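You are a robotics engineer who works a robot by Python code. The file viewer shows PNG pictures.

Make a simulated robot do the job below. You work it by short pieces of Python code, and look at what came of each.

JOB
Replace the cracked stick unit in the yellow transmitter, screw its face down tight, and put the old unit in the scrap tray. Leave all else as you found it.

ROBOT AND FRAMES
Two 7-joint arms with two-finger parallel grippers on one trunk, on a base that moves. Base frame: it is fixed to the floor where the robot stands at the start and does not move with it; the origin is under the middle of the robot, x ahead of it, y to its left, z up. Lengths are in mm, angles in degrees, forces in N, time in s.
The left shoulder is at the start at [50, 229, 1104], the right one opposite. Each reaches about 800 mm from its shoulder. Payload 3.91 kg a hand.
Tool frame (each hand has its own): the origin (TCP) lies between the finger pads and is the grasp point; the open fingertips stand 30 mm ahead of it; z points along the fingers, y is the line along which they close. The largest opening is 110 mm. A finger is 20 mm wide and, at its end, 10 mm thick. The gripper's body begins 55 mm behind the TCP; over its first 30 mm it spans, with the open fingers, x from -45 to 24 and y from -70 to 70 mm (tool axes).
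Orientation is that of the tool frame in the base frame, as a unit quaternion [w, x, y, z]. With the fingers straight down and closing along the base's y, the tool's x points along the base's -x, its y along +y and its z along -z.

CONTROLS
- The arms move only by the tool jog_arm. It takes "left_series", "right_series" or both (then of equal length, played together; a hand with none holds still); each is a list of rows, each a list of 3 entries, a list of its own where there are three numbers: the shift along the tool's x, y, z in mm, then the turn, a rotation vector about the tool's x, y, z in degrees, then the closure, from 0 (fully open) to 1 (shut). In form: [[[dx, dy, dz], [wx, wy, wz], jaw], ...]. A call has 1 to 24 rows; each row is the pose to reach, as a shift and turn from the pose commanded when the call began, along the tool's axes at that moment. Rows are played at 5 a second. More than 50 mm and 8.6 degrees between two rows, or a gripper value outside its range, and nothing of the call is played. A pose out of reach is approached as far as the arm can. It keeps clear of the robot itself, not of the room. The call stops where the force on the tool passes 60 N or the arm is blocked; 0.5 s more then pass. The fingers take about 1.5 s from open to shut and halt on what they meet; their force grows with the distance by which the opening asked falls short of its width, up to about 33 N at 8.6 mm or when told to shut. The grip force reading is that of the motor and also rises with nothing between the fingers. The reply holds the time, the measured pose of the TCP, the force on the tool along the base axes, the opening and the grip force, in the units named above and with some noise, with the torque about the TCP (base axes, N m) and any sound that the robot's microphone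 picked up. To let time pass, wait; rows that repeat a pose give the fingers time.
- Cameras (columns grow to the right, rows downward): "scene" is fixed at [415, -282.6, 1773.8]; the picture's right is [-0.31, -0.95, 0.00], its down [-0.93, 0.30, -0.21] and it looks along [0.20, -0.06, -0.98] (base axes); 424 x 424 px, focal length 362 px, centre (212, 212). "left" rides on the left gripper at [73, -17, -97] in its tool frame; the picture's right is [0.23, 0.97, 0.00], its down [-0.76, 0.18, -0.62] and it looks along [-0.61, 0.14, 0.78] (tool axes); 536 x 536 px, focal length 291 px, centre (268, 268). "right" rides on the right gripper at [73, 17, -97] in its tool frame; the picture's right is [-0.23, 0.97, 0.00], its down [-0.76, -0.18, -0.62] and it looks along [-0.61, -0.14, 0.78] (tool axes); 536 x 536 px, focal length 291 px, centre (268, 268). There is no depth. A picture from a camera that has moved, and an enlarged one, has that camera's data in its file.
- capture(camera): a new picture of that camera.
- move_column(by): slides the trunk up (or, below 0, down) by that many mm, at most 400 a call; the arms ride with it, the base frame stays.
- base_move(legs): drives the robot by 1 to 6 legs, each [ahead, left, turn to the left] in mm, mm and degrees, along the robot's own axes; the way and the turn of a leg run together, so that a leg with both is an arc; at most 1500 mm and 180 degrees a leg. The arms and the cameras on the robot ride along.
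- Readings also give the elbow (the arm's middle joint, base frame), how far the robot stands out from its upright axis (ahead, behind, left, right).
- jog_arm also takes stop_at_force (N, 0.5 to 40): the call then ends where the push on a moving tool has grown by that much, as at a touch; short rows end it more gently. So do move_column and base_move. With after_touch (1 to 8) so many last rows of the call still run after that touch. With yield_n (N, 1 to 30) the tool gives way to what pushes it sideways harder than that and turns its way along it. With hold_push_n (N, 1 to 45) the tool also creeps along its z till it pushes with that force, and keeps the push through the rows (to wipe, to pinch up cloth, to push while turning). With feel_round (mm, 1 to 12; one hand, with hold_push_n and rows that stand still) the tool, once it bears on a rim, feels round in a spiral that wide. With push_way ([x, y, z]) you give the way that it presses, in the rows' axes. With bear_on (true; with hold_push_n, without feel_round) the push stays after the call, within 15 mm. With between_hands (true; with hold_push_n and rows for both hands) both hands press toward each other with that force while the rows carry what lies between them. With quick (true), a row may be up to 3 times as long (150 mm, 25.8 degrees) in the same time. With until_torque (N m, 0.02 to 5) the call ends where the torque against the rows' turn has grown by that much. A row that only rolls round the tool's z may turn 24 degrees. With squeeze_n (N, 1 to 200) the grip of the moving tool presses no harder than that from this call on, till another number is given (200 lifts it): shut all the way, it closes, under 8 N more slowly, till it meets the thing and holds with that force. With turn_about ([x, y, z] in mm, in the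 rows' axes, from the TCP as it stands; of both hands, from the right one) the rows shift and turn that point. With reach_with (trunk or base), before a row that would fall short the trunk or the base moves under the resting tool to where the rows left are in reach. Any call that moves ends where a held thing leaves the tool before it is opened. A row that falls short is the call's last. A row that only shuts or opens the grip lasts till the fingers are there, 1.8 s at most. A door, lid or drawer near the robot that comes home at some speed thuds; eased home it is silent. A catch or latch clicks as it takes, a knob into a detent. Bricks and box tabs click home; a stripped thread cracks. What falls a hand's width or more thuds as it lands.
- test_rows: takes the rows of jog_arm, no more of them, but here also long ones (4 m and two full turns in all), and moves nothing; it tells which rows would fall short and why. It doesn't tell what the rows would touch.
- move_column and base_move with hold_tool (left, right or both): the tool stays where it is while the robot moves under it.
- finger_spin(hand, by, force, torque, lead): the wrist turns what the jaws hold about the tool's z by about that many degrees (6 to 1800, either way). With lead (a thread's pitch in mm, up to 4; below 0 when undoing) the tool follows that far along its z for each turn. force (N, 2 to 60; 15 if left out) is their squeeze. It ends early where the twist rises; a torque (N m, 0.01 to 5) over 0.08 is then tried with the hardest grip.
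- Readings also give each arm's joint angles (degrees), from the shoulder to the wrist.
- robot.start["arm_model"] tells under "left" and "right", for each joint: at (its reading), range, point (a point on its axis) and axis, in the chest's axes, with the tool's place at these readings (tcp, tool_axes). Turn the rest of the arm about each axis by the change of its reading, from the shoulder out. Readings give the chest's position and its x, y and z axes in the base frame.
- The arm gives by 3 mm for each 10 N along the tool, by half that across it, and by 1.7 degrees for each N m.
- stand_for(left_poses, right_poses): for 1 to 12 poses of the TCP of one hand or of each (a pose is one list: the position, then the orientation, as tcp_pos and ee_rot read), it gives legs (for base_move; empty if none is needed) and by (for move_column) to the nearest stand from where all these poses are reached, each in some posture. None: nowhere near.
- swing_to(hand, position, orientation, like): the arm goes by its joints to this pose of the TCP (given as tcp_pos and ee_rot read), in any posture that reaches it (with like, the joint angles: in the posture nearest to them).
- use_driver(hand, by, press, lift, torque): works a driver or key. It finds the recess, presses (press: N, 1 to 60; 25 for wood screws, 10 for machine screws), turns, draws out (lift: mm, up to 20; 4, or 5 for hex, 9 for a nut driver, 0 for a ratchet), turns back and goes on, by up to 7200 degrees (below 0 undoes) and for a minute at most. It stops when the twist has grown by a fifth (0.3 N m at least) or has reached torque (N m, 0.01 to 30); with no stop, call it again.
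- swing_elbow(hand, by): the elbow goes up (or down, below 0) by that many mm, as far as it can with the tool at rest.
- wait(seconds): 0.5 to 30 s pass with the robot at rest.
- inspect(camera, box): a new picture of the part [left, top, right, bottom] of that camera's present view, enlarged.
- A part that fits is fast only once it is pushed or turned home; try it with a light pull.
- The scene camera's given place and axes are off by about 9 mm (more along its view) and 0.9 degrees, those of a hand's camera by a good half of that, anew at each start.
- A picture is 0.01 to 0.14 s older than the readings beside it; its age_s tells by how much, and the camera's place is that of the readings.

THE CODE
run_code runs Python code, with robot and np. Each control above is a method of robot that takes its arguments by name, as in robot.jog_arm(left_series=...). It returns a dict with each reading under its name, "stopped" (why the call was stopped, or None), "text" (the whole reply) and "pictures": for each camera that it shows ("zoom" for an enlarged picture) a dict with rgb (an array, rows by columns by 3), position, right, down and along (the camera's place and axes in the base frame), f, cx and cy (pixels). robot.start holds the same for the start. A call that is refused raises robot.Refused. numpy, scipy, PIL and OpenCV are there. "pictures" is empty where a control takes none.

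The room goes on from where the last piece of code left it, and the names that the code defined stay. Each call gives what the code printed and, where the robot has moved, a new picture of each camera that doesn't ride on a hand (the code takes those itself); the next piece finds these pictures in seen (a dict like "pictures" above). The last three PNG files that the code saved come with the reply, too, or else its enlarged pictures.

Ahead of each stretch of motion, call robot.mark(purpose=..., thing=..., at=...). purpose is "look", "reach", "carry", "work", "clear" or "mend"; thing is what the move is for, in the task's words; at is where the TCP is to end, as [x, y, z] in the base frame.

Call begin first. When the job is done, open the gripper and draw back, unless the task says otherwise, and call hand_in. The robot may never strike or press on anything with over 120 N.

Request:
begin()

```text
The code runs in /workdir/runs/start0.
time_s: 0.0
left_tcp_pos: [482.3, 20.2, 1031.4]
left_ee_rot: [0.0, -0.001, 1.0, 0.0]
left_force: [-0.3, 0.3, 0.1]
left_ft_torque: [0.02, 0.01, -0.01]
left_finger_gap: 110.0
left_gripper_force: 0.2
left_joint angles: [102.6, 14.0, -86.3, 79.6, -79.0, 98.7, -113.1]
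left_elbow: [347.6, 284.5, 1171.5]
right_tcp_pos: [317.8, -367.2, 1042.5]
right_ee_rot: [0.0, 0.0, 1.0, 0.0]
right_force: [0.3, -0.4, 0.4]
right_ft_torque: [-0.02, 0.03, -0.01]
right_finger_gap: 110.0
right_gripper_force: 0.1
right_joint angles: [70.6, 82.6, -42.1, 123.0, -75.6, 115.2, -137.5]
right_elbow: [104.3, -534.3, 1103.5]
trunk travel left (down, up): [-324.0, 179.0]
robot x, y, heading: [-0.8, -4.4, 0.3]
stands out: [527.0, 295.0, 346.0, 600.0]
chest position: [1.6, -0.5, 1103.4]
chest axes: [[1.0, 0.0, 0.0], [0.0, 1.0, 0.0], [0.0, 0.0, 1.0]]
at 0 s; pictures: scene
```

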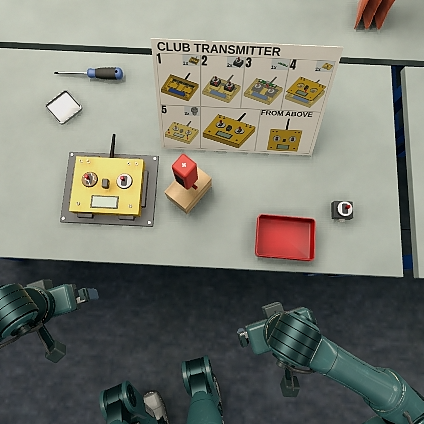

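```python
from PIL import Image
import os
print(robot.start.keys())
for k,v in robot.start.items():
    if k not in('pictures',): print(k,v)
def sv(p,name,scale=1):
    im=Image.fromarray(np.asarray(p['rgb']).astype('uint8'))
    if scale!=1: im=im.resize((int(im.width*scale),int(im.height*scale)),Image.LANCZOS)
    im.save(name)
def zoom(cam,box,name=None,scale=1):
    r=robot.inspect(camera=cam,box=box)
    p=r['pictures']['zoom']
    if name: sv(p,name,scale)
    return p
p=zoom('scene',[145,30,345,165],'a.png',2)
print({k:(v if k!='rgb' else v.shape) for k,v in p.items()})
p=zoom('scene',[55,125,165,235],'b.png',2)
p=zoom('scene',[150,140,230,220],'c.png',2)
```

```text
dict_keys(['stopped', 'text', 'time_s', 'left_tcp_pos', 'left_ee_rot', 'left_force', 'left_ft_torque', 'left_finger_gap', 'left_gripper_force', 'left_joint angles', 'left_elbow', 'right_tcp_pos', 'right_ee_rot', 'right_force', 'right_ft_torque', 'right_finger_gap', 'right_gripper_force', 'right_joint angles', 'right_elbow', 'trunk travel left (down, up)', 'robot x, y, heading', 'stands out', 'chest position', 'chest axes', 'pictures', 'arm_model'])
stopped None
text time_s: 0.0
left_tcp_pos: [482.3, 20.2, 1031.4]
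left_ee_rot: [0.0, -0.001, 1.0, 0.0]
left_force: [-0.3, 0.3, 0.1]
left_ft_torque: [0.02, 0.01, -0.01]
left_finger_gap: 110.0
left_gripper_force: 0.2
left_joint angles: [102.6, 14.0, -86.3, 79.6, -79.0, 98.7, -113.1]
left_elbow: [347.6, 284.5, 1171.5]
right_tcp_pos: [317.8, -367.2, 1042.5]
right_ee_rot: [0.0, 0.0, 1.0, 0.0]
right_force: [0.3, -0.4, 0.4]
right_ft_torque: [-0.02, 0.03, -0.01]
right_finger_gap: 110.0
right_gripper_force: 0.1
right_joint angles: [70.6, 82.6, -42.1, 123.0, -75.6, 115.2, -137.5]
right_elbow: [104.3, -534.3, 1103.5]
trunk travel left (down, up): [-324.0, 179.0]
robot x, y, heading: [-0.8, -4.4, 0.3]
stands out: [527.0, 295.0, 346.0, 600.0]
chest position: [1.6, -0.5, 1103.4]
chest axes: [[1.0, 0.0, 0.0], [0.0, 1.0, 0.0], [0.0, 0.0, 1.0]]
time_s 0.0
left_tcp_pos [482.3, 20.2, 1031.4]
left_ee_rot [0.0, -0.001, 1.0, 0.0]
left_force [-0.3, 0.3, 0.1]
left_ft_torque [0.02, 0.01, -0.01]
left_finger_gap 110.0
left_gripper_force 0.2
left_joint angles [102.6, 14.0, -86.3, 79.6, -79.0, 98.7, -113.1]
left_elbow [347.6, 284.5, 1171.5]
right_tcp_pos [317.8, -367.2, 1042.5]
right_ee_rot [0.0, 0.0, 1.0, 0.0]
right_force [0.3, -0.4, 0.4]
right_ft_torque [-0.02, 0.03, -0.01]
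right_finger_gap 110.0
right_gripper_force 0.1
right_joint angles [70.6, 82.6, -42.1, 123.0, -75.6, 115.2, -137.5]
right_elbow [104.3, -534.3, 1103.5]
trunk travel left (down, up) [-324.0, 179.0]
robot x, y, heading [-0.8, -4.4, 0.3]
stands out [527.0, 295.0, 346.0, 600.0]
chest position [1.6, -0.5, 1103.4]
chest axes [[1.0, 0.0, 0.0], [0.0, 1.0, 0.0], [0.0, 0.0, 1.0]]
arm_model {'left': {'at': [102.62, 14.03, -86.3, 79.65, -79.05, 98.73, -113.08], 'range': [[-66.0, 170.0], [-23.0, 147.0], [-147.0, 147.0], [2.0, 144.0], [-164.0, 164.0], [-115.0, 115.0], [-172.0, 172.0]], 'point': [[50.0, 164.6, 0.0], [50.0, 229.0, 0.0], [138.0, 251.5, 19.7], [347.9, 284.8, 68.0], [403.1, 205.8, 86.3], [482.3, 20.4, 117.3], [482.3, 20.4, 62.3]], 'axis': [[0.0, -1.0, 0.0], [-0.2184, 0.0, 0.9759], [-0.9467, -0.2425, -0.2119], [0.2332, -0.0625, -0.9704], [-0.3885, 0.9088, -0.1519], [0.9195, 0.3931, -0.0002], [0.0001, 0.0002, 1.0]], 'slides': [False, False, False, False, False, False, False], 'tcp': [482.3, 20.4, -72.7], 'tool_axes': [[-1.0, -0.0012, 0.0001], [-0.0012, 1.0, -0.0002], [-0.0001, -0.0002, -1.0]]}, 'right': {'at': [70.58, 82.64, -42.07, 122.98, -75.62, 115.16, -137.48], 'range': [[-66.0, 170.0], [-23.0, 147.0], [-147.0, 147.0], [2.0, 144.0], [-164.0, 164.0], [-115.0, 115.0], [-172.0, 172.0]], 'point': [[50.0, -164.6, 0.0], [50.0, -229.0, 0.0], [61.2, -321.2, -4.0], [104.9, -534.7, -3.6], [180.5, -491.7, 41.7], [316.6, -366.9, 128.4], [316.6, -366.9, 73.4]], 'axis': [[0.0, -1.0, 0.0], [-0.3324, 0.0, -0.9431], [0.1208, -0.9918, -0.0426], [-0.4716, -0.0951, 0.8767], [0.667, 0.6118, 0.4252], [-0.6758, 0.737, -0.0004], [0.0003, -0.0003, -1.0]], 'slides': [False, False, False, False, False, False, False], 'tcp': [316.6, -366.9, -61.6], 'tool_axes': [[-1.0, 0.0, -0.0003], [0.0, 1.0, -0.0003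], [0.0003, -0.0003, -1.0]]}}
{'position': array([ 415. , -282.6, 1773.8]), 'right': array([-0.3065, -0.9519,  0.    ]), 'down': array([-0.9307,  0.2997, -0.2097]), 'along': array([ 0.1996, -0.0643, -0.9778]), 'f': 767.4, 'cx': 142.0, 'cy': 449.4, 'age_s': 0.084, 'rgb': (424, 424, 3)}
at 0 s; pictures: a.png, b.png, c.png
```

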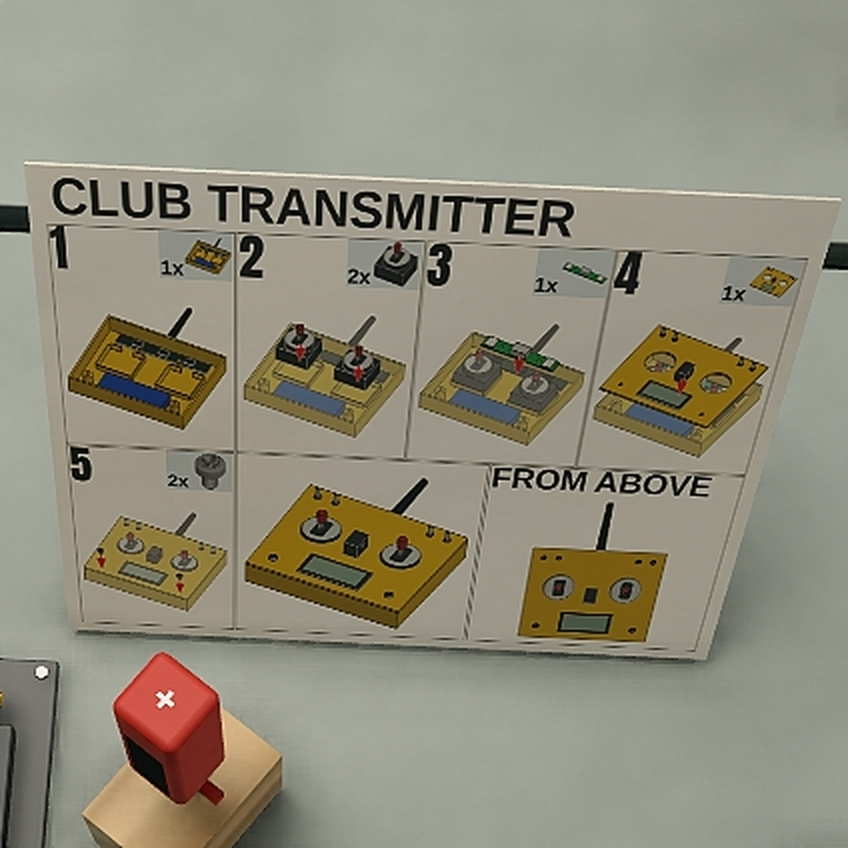

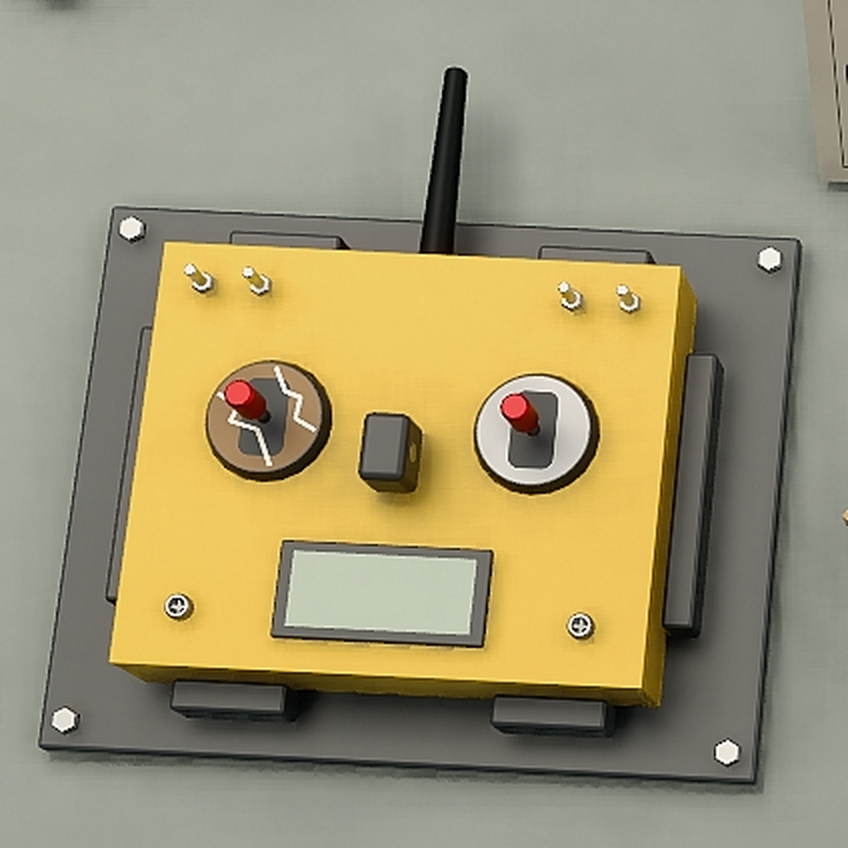

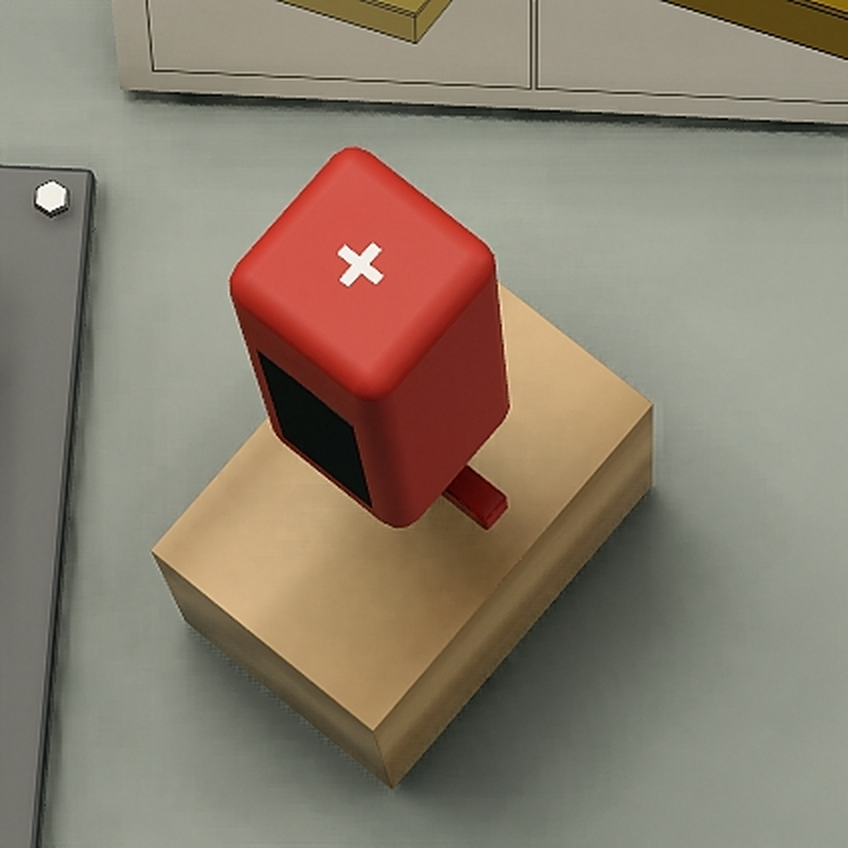

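```python
p=zoom('scene',[153,50,203,108],'a.png',2)
p=zoom('scene',[197,52,247,110],'b.png',2)
p=zoom('scene',[238,54,291,112],'c.png',2)
```

```text
at 0 s; pictures: a.png, b.png, c.png
```

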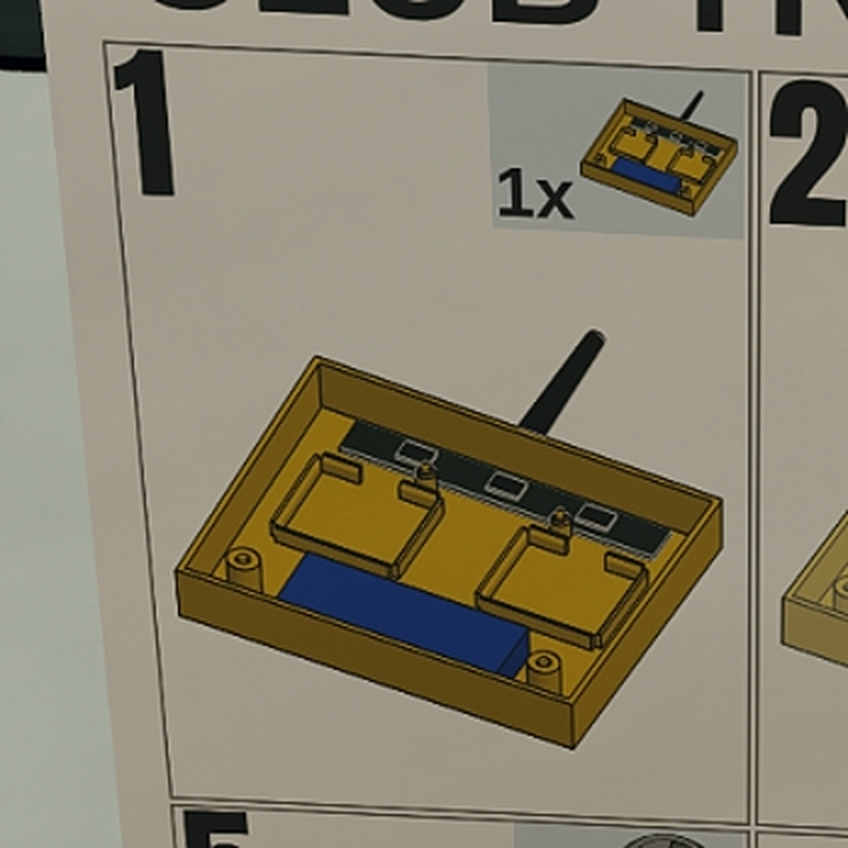

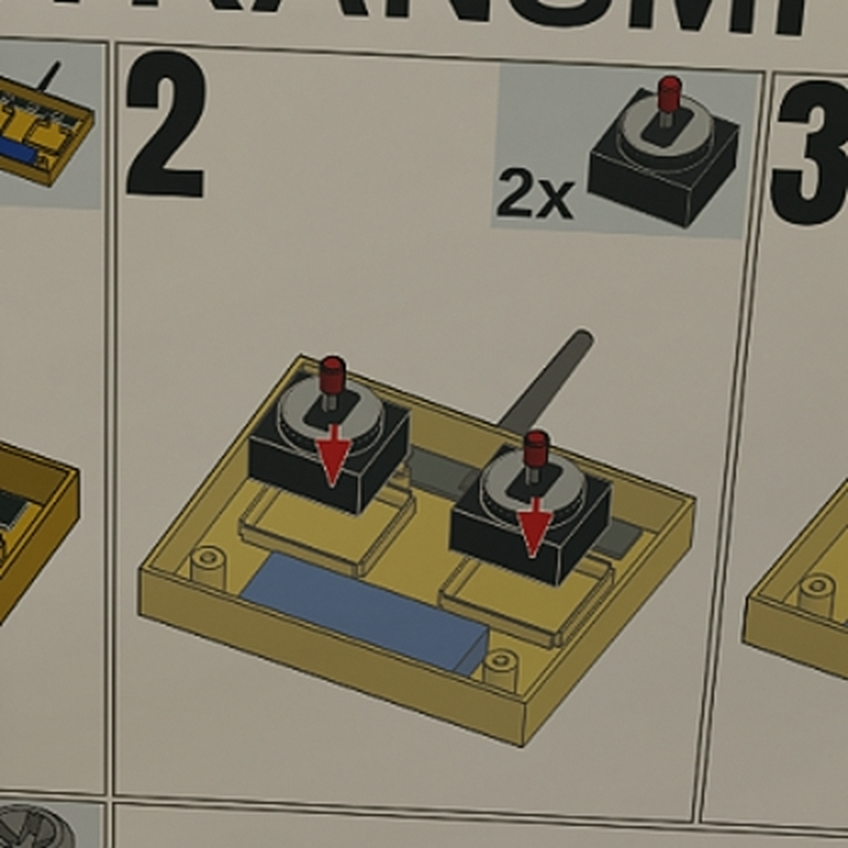

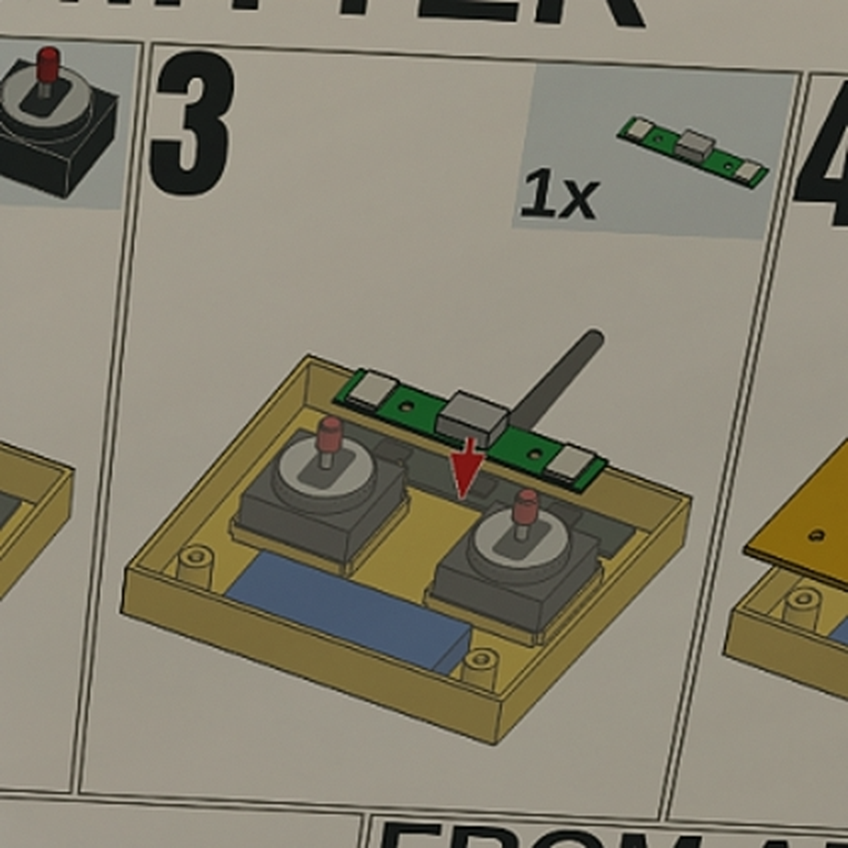

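```python
p=zoom('scene',[280,56,338,114],'a.png',2)
p=zoom('scene',[158,102,208,152],'b.png',2)
p=zoom('scene',[198,102,318,158],'c.png',2)
```

```text
at 0 s; pictures: a.png, b.png, c.png
```

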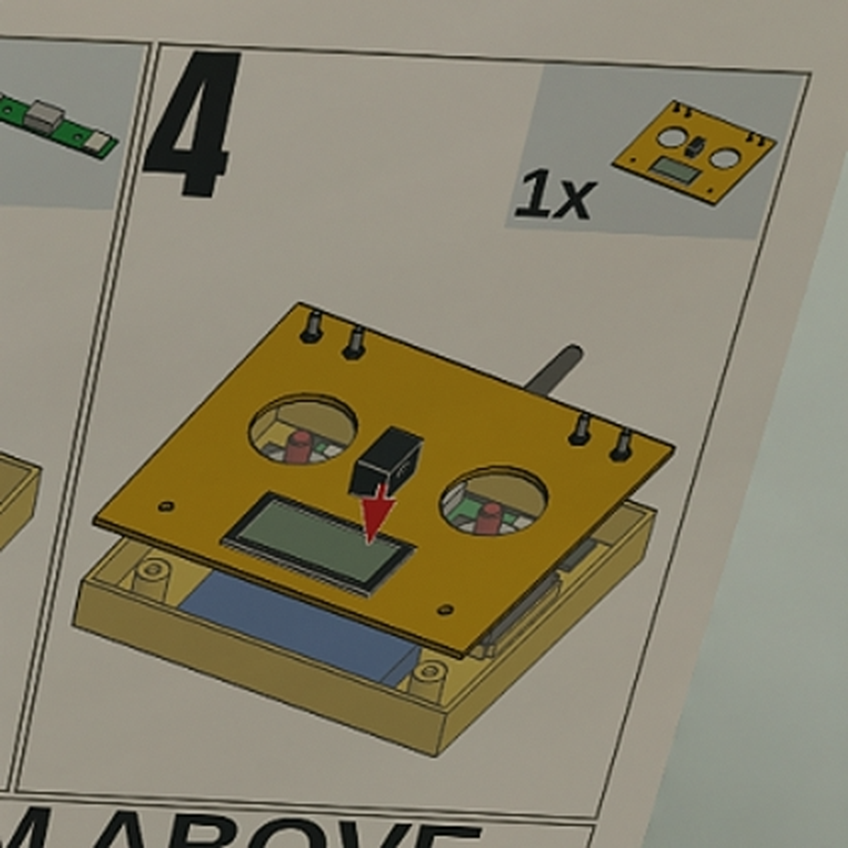

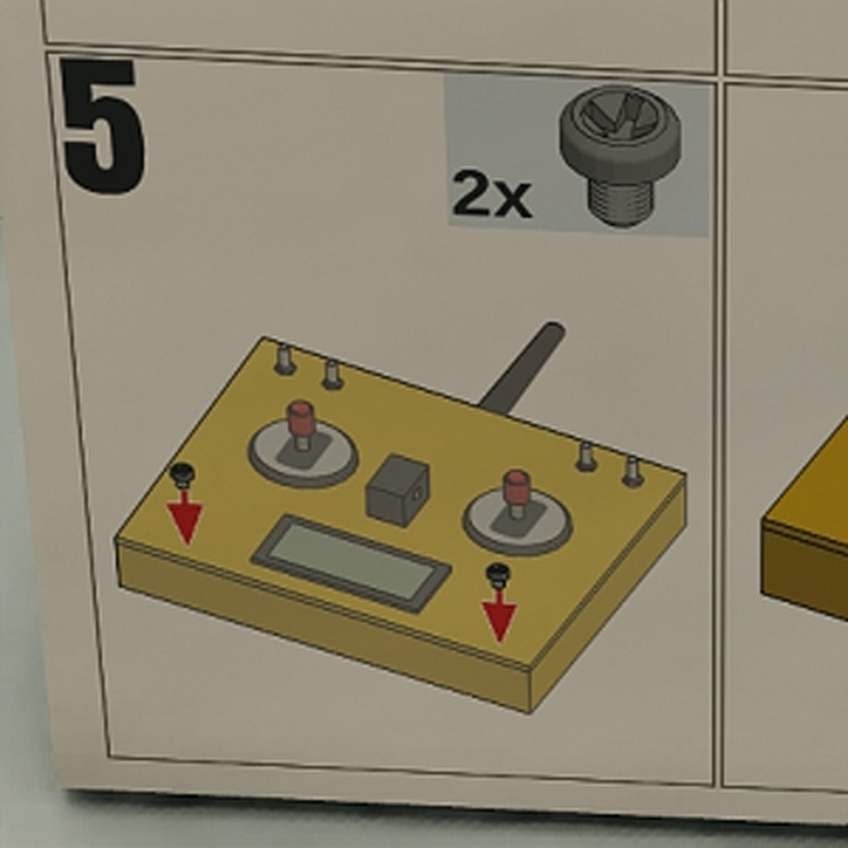

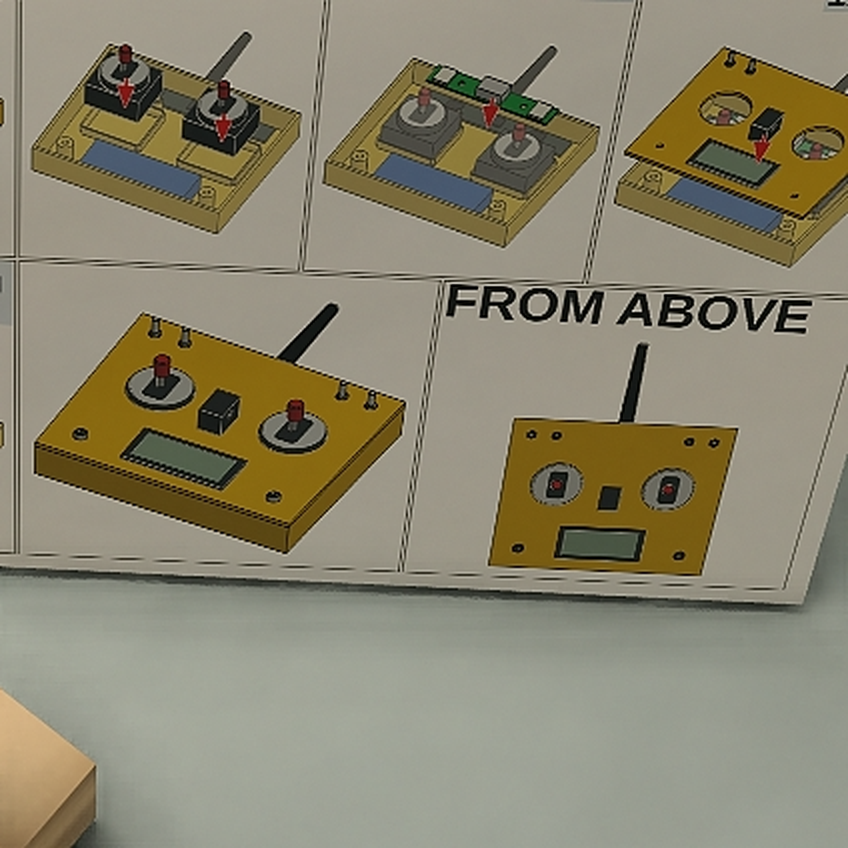

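```python
p=zoom('scene',[320,188,364,232],'a.png',2)
p=zoom('scene',[245,195,325,275],'b.png',2)
p=zoom('scene',[35,50,135,135],'c.png',2)
```

```text
at 0 s; pictures: a.png, b.png, c.png
```

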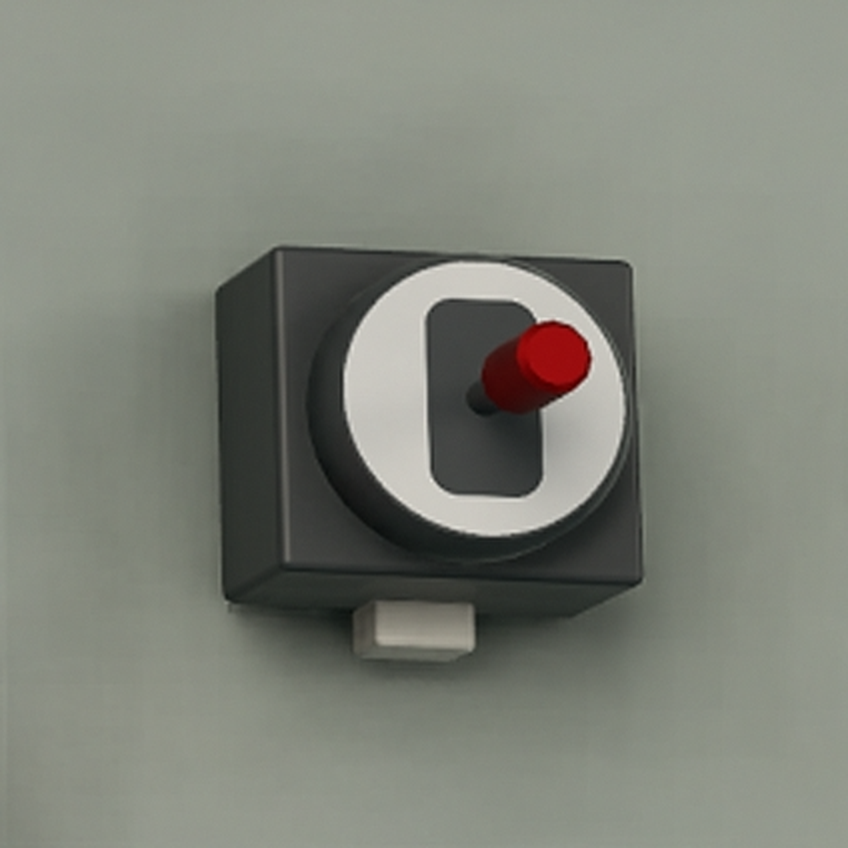

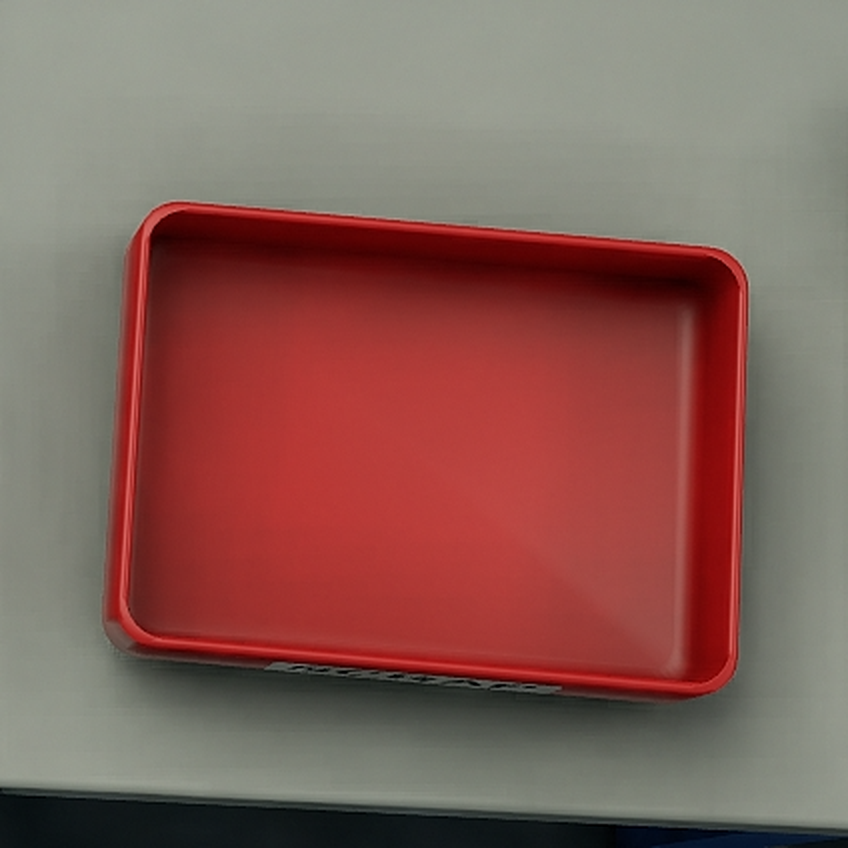

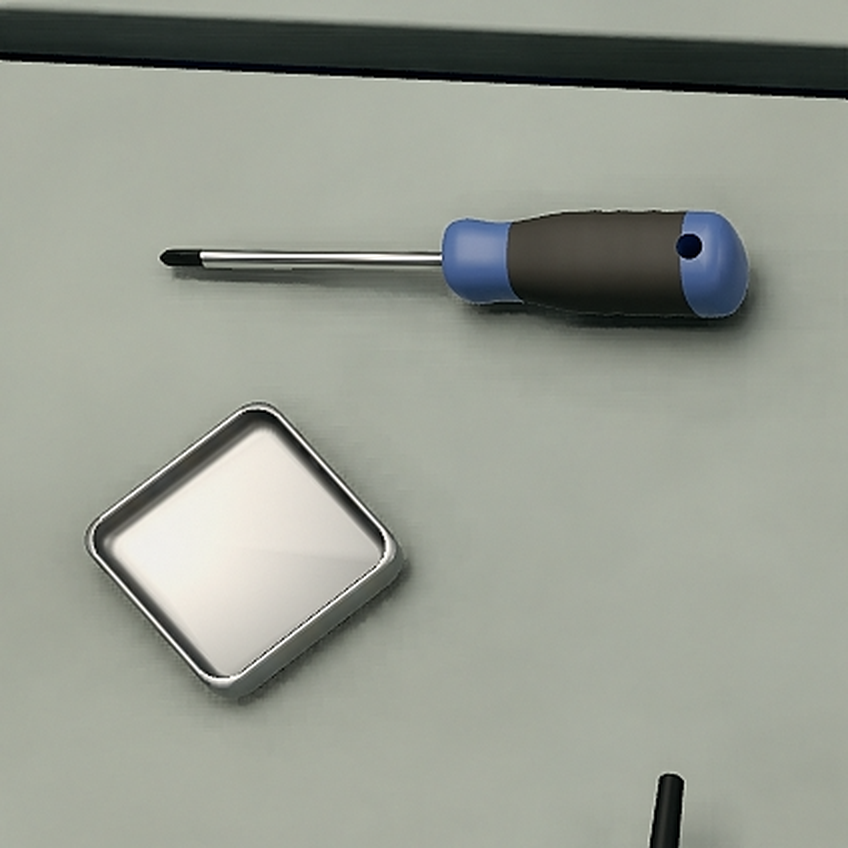

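```python
L0=robot.capture(camera='left')['pictures']['left']
R0=robot.capture(camera='right')['pictures']['right']
S0=robot.capture(camera='scene')['pictures']['scene']
sv(L0,'a.png',1.6);sv(R0,'b.png',1.6);sv(S0,'c.png',2)
for p in (L0,R0,S0): print({k:(v if k!='rgb' else v.shape) for k,v in p.items()})
```

```text
{'position': array([ 410.6,    2.9, 1130.2]), 'right': array([-2.295e-01,  9.733e-01, -9.000e-04]), 'down': array([0.7608, 0.18  , 0.6235]), 'along': array([ 0.607 ,  0.1423, -0.7819]), 'f': 290.6, 'cx': 268.0, 'cy': 268.0, 'age_s': 0.094, 'rgb': (536, 536, 3)}
{'position': array([ 243.4, -349.3, 1139.8]), 'right': array([2.256e-01, 9.742e-01, 3.000e-04]), 'down': array([ 0.7609, -0.1764,  0.6243]), 'along': array([ 0.6083, -0.1406, -0.7812]), 'f': 290.6, 'cx': 268.0, 'cy': 268.0, 'age_s': 0.083, 'rgb': (536, 536, 3)}
{'position': array([ 415. , -282.6, 1773.8]), 'right': array([-0.3065, -0.9519,  0.    ]), 'down': array([-0.9307,  0.2997, -0.2097]), 'along': array([ 0.1996, -0.0643, -0.9778]), 'f': 362.0, 'cx': 212.0, 'cy': 212.0, 'age_s': 0.084, 'rgb': (424, 424, 3)}
at 0 s; pictures: a.png, b.png, c.png
```

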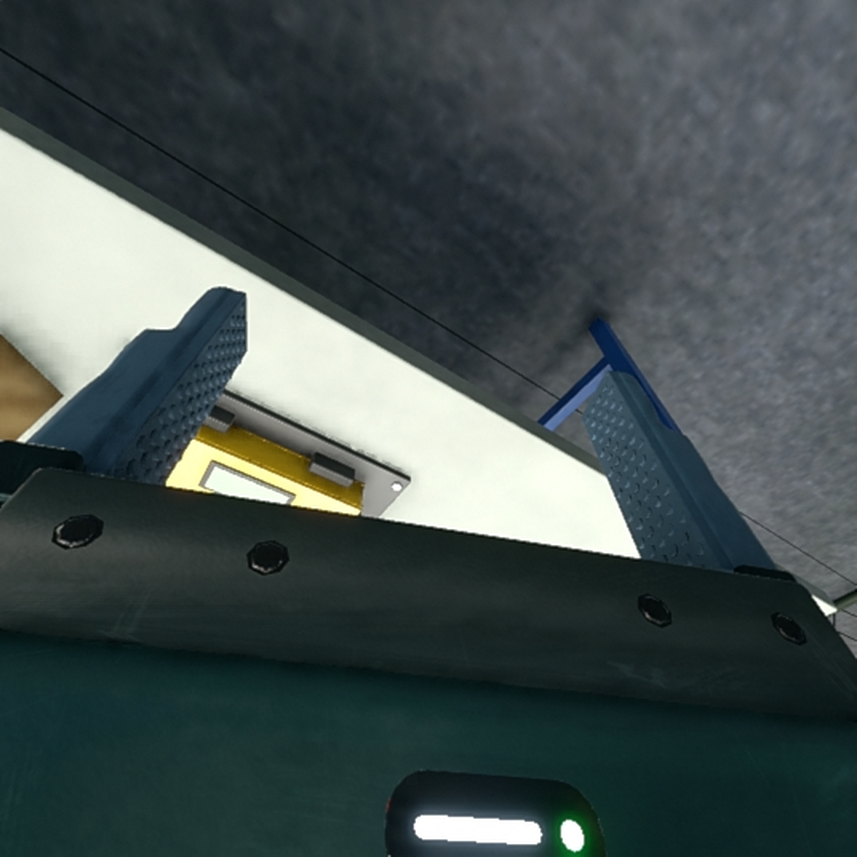

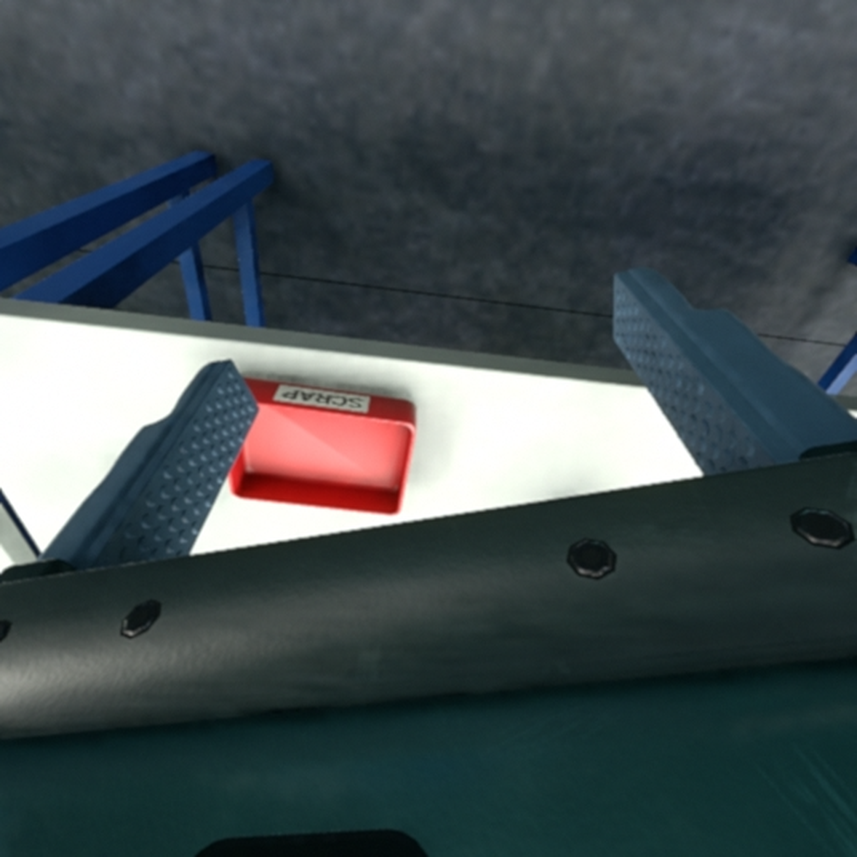

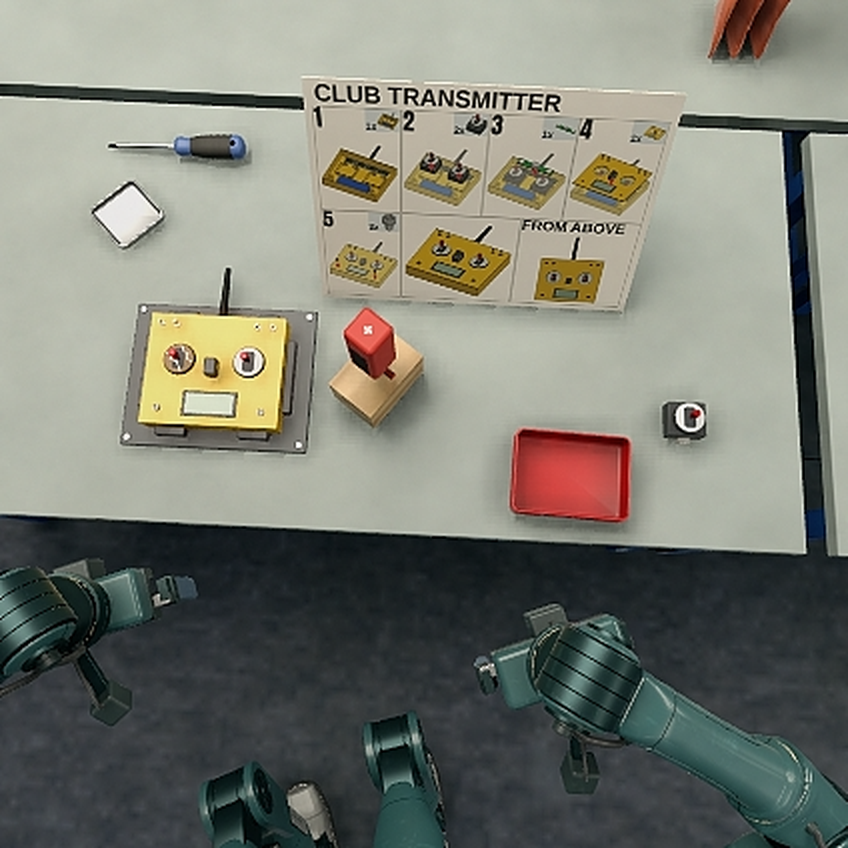

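```python
from scipy.spatial.transform import Rotation as Rot
import cv2
np.set_printoptions(precision=2,suppress=True,linewidth=150)
def ray(p,u,v):
    d=np.array(p['along'])+np.array(p['right'])*(u-p['cx'])/p['f']+np.array(p['down'])*(v-p['cy'])/p['f']
    return np.array(p['position'],float),d/np.linalg.norm(d)
def onz(p,u,v,z):
    o,d=ray(p,u,v); return o+d*(z-o[2])/d[2]
def tri(*obs):
    A=np.zeros((3,3));b=np.zeros(3);rs=[]
    for p,u,v in obs:
        o,d=ray(p,u,v);M=np.eye(3)-np.outer(d,d);A+=M;b+=M@o;rs.append((o,M))
    x=np.linalg.solve(A,b)
    return x,[round(float(np.linalg.norm(M@(x-o))),2) for o,M in rs]
def proj(p,X):
    d=np.array(X,float)-p['position'];z=d@p['along']
    return np.array([p['cx']+p['f']*(d@p['right'])/z,p['cy']+p['f']*(d@p['down'])/z])
ZT=zoom('scene',[55,125,165,235])
ZD=zoom('scene',[150,140,230,220])
ZR=zoom('scene',[245,195,325,275])
ZS=zoom('scene',[320,188,364,232])
ZM=zoom('scene',[35,50,135,135])
zl=zoom('left',[100,210,270,380],'a.png',1.6)
zr=zoom('right',[135,210,275,350],'b.png',1.6)
print(zl['rgb'].shape)
print(tri((ZT,32,359.5),(L0,397/1.6,487/1.6)))
print(tri((ZR,118/2,640/2),(R0,413/1.6,425/1.6)))
print(tri((ZR,152/2,212/2),(R0,397/1.6,511/1.6)))
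```

```text
(536, 536, 3)
(array([714.02,  40.85, 830.14]), [4.18, 4.18])
(array([ 461.79, -414.06,  850.9 ]), [1.45, 1.45])
(array([ 558.75, -455.62,  848.96]), [2.88, 2.88])
at 0 s; pictures: a.png, b.png
```

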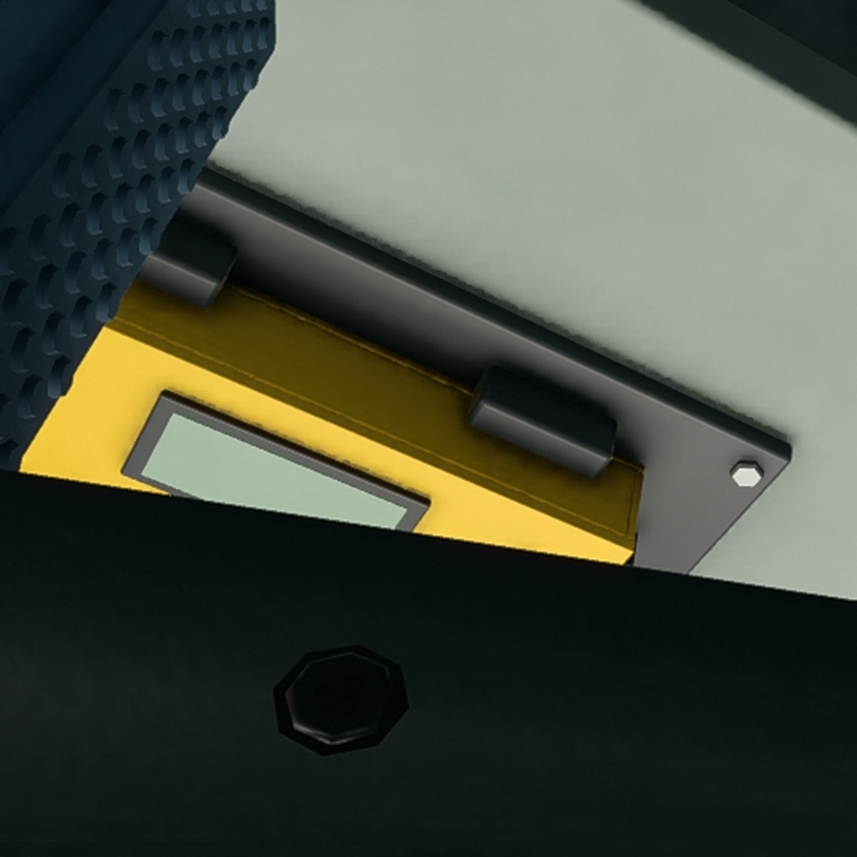

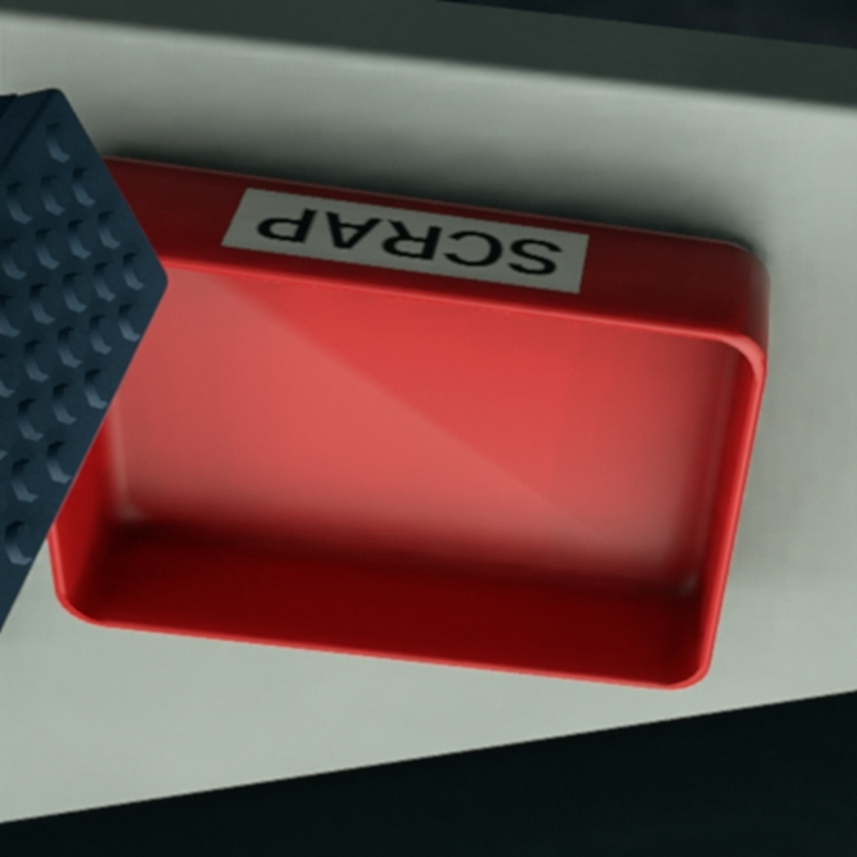

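```python
TZ=820
def P(p,u,v,z,s=2): return onz(p,u/s,v/s,z)
print('face corner',tri((ZT,110/2,661/2),(zl,632/1.6,549/1.6)))
print('disp',tri((ZT,272/2,636/2),(zl,430/1.6,503/1.6)),tri((ZT,484/2,646/2),(zl,163/1.6,396/1.6)))
for n,(u,v) in dict(NL=(110,661),NR=(644,688),FR=(680,267),FL=(164,242),sL=(177,605),sR=(580,625),uL=(266,416),uR=(533,429)).items(): print(n,P(ZT,u,v,855))
print('knob',P(ZT,383,445,875))
print('ant',P(ZT,455,70,845))
print('table edge',P(S0,0,515,TZ),P(S0,805,552,TZ),P(S0,782,133,TZ),P(S0,0,97,TZ))
print('board',P(S0,327,297,TZ),P(S0,624,311,TZ),P(S0,303,77,1030),P(S0,684,93,1030))
print('block bottom',[P(ZD,u,v,TZ) for u,v in [(185,622),(392,789),(653,485)]])
for z in (860,870,880,890):print('block top',z,[P(ZD,u,v,z) for u,v in [(152,551),(373,730),(653,405)]])
for z in (980,1000,1020,1040):print('drv top',z,P(ZD,361,264,z),[P(ZD,u,v,z) for u,v in [(352,146),(497,255),(372,402),(228,280)]])
print('dish',[P(ZM,u,v,832) for u,v in [(258,400),(85,540),(222,688),(400,550)]])
print('hand drv',P(ZM,160,258,830),P(ZM,748,265,835))
print('spare',[P(ZS,u,v,842) for u,v in [(280,249),(632,260),(643,582),(285,567)]])
print('tray',[P(ZR,u,v,850) for u,v in [(150,203),(748,250),(735,697),(115,640)]])
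```

```text
face corner (array([719.72,  11.69, 858.96]), [3.99, 3.99])
disp (array([711.42, -42.77, 860.77]), [4.12, 4.12]) (array([ 687.36, -109.59,  860.29]), [4.64, 4.64])
NL [719.37   8.96 855.  ]
NR [ 655.24 -159.87  855.  ]
FR [ 795.6  -211.53  855.  ]
FL [859.53 -42.96 855.  ]
sL [731.37 -17.05 855.  ]
sR [ 682.85 -145.07  855.  ]
uL [787.11 -61.66 855.  ]
uR [ 754.5  -147.76  855.  ]
knob [ 757.11 -101.39  875.  ]
ant [ 895.89 -154.25  845.  ]
table edge [663.97 221.61 820.  ] [ 296.36 -764.02  820.  ] [ 865.6  -982.27  820.  ] [1278.47  103.86  820.  ]
board [ 824.41 -271.79  820.  ] [ 677.6  -660.09  820.  ] [1005.85 -324.02 1030.  ] [ 849.37 -740.69 1030.  ]
block bottom [array([ 682.01, -241.48,  820.  ]), array([ 623.96, -279.18,  820.  ]), array([ 679.98, -366.81,  820.  ])]
block top 860 [array([ 690.63, -240.55,  860.  ]), array([ 630.68, -279.21,  860.  ]), array([ 688.53, -369.61,  860.  ])]
block top 870 [array([ 687.61, -241.01,  870.  ]), array([ 628.32, -279.25,  870.  ]), array([ 685.53, -368.66,  870.  ])]
block top 880 [array([ 684.59, -241.47,  880.  ]), array([ 625.96, -279.29,  880.  ]), array([ 682.54, -367.7 ,  880.  ])]
block top 890 [array([ 681.58, -241.93,  890.  ]), array([ 623.6 , -279.33,  890.  ]), array([ 679.55, -366.75,  890.  ])]
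drv top 980 [ 702.58 -307.49  980.  ] [array([ 729.21, -313.54,  980.  ]), array([ 695.47, -336.29,  980.  ]), array([ 671.85, -300.63,  980.  ]), array([ 707.94, -278.9 ,  980.  ])]
drv top 1000 [ 695.33 -306.87 1000.  ] [array([ 721.3 , -312.76, 1000.  ]), array([ 688.41, -334.93, 1000.  ]), array([ 665.38, -300.17, 1000.  ]), array([ 700.56, -278.99, 1000.  ])]
drv top 1020 [ 688.09 -306.24 1020.  ] [array([ 713.38, -311.98, 1020.  ]), array([ 681.34, -333.58, 1020.  ]), array([ 658.91, -299.72, 1020.  ]), array([ 693.18, -279.08, 1020.  ])]
drv top 1040 [ 680.84 -305.61 1040.  ] [array([ 705.46, -311.2 , 1040.  ]), array([ 674.27, -332.23, 1040.  ]), array([ 652.44, -299.26, 1040.  ]), array([ 685.8 , -279.18, 1040.  ])]
dish [array([1077.83,  -54.25,  832.  ]), array([1045.04,   12.55,  832.  ]), array([978.64, -19.17, 832.  ]), array([1009.15,  -86.98,  832.  ])]
hand drv [1142.    -33.91  830.  ] [1074.14 -225.34  835.  ]
spare [array([ 534.28, -662.18,  842.  ]), array([ 518.  , -707.65,  842.  ]), array([ 475.74, -691.75,  842.  ]), array([ 492.61, -646.15,  842.  ])]
tray [array([ 560.45, -458.59,  850.  ]), array([ 504.38, -594.3 ,  850.  ]), array([ 403.6 , -551.71,  850.  ]), array([ 461.92, -414.96,  850.  ])]
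at 0 s; pictures: none, as the robot has not moved
```

```python
for i in range(4):
    r=robot.capture(camera='left'); print(list(r.keys()) if i==0 else '', r['pictures']['left']['position'], r['pictures']['left']['along']*1000, r.get('left_tcp_pos'))
print(r['text'])
zoom('scene',[178,170,208,200],'a.png',2)
zoom('scene',[80,330,260,424],'b.png',2)
TH=np.radians(-20.5)
EA=np.array([np.cos(TH),np.sin(TH),0]);EL=np.array([-np.sin(TH),np.cos(TH),0]);EZ=np.array([0,0,1.])
def T(a,l,z): return EA*a+EL*l+EZ*z
def toT(x): x=np.array(x,float); return np.array([x@EA,x@EL,x[2]])
def Rdown(yaw): return Rot.from_euler('z',yaw,degrees=True)*Rot.from_matrix(np.diag([-1.,1,-1]))
def q_of(R): x,y,z,w=R.as_quat(); return [float(w),float(x),float(y),float(z)]
def R_of(q): return Rot.from_quat([q[1],q[2],q[3],q[0]])
def pose(p,R): return [float(v) for v in p]+q_of(R)
lp=[pose([686,-305,1000],Rdown(32)),pose([686,-305,1100],Rdown(32)),pose([731,-17,1040],Rdown(32)),pose([683,-145,1040],Rdown(32))]
rp=[pose([787,-62,865],Rdown(-20.5)),pose([505,-677,850],Rdown(160)),pose([482,-505,860],Rdown(-20.5)),pose([805,-118,870],Rdown(-110))]
r=robot.stand_for(left_poses=lp,right_poses=rp);print(r['text'])
```

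```text
['stopped', 'text', 'taken', 'pictures'] [ 410.6    2.9 1130.2] [ 607.   142.3 -781.9] None
 [ 410.6    2.9 1130.2] [ 607.   142.3 -781.9] None
 [ 410.6    2.9 1130.2] [ 607.   142.3 -781.9] None
 [ 410.6    2.9 1130.2] [ 607.   142.3 -781.9] None
taken
legs: [[375.0, -75.0, 0.0], [0.0, 0.0, -15.0]]
by: 0.0
at 0 s; pictures: scene, a.png, b.png
```

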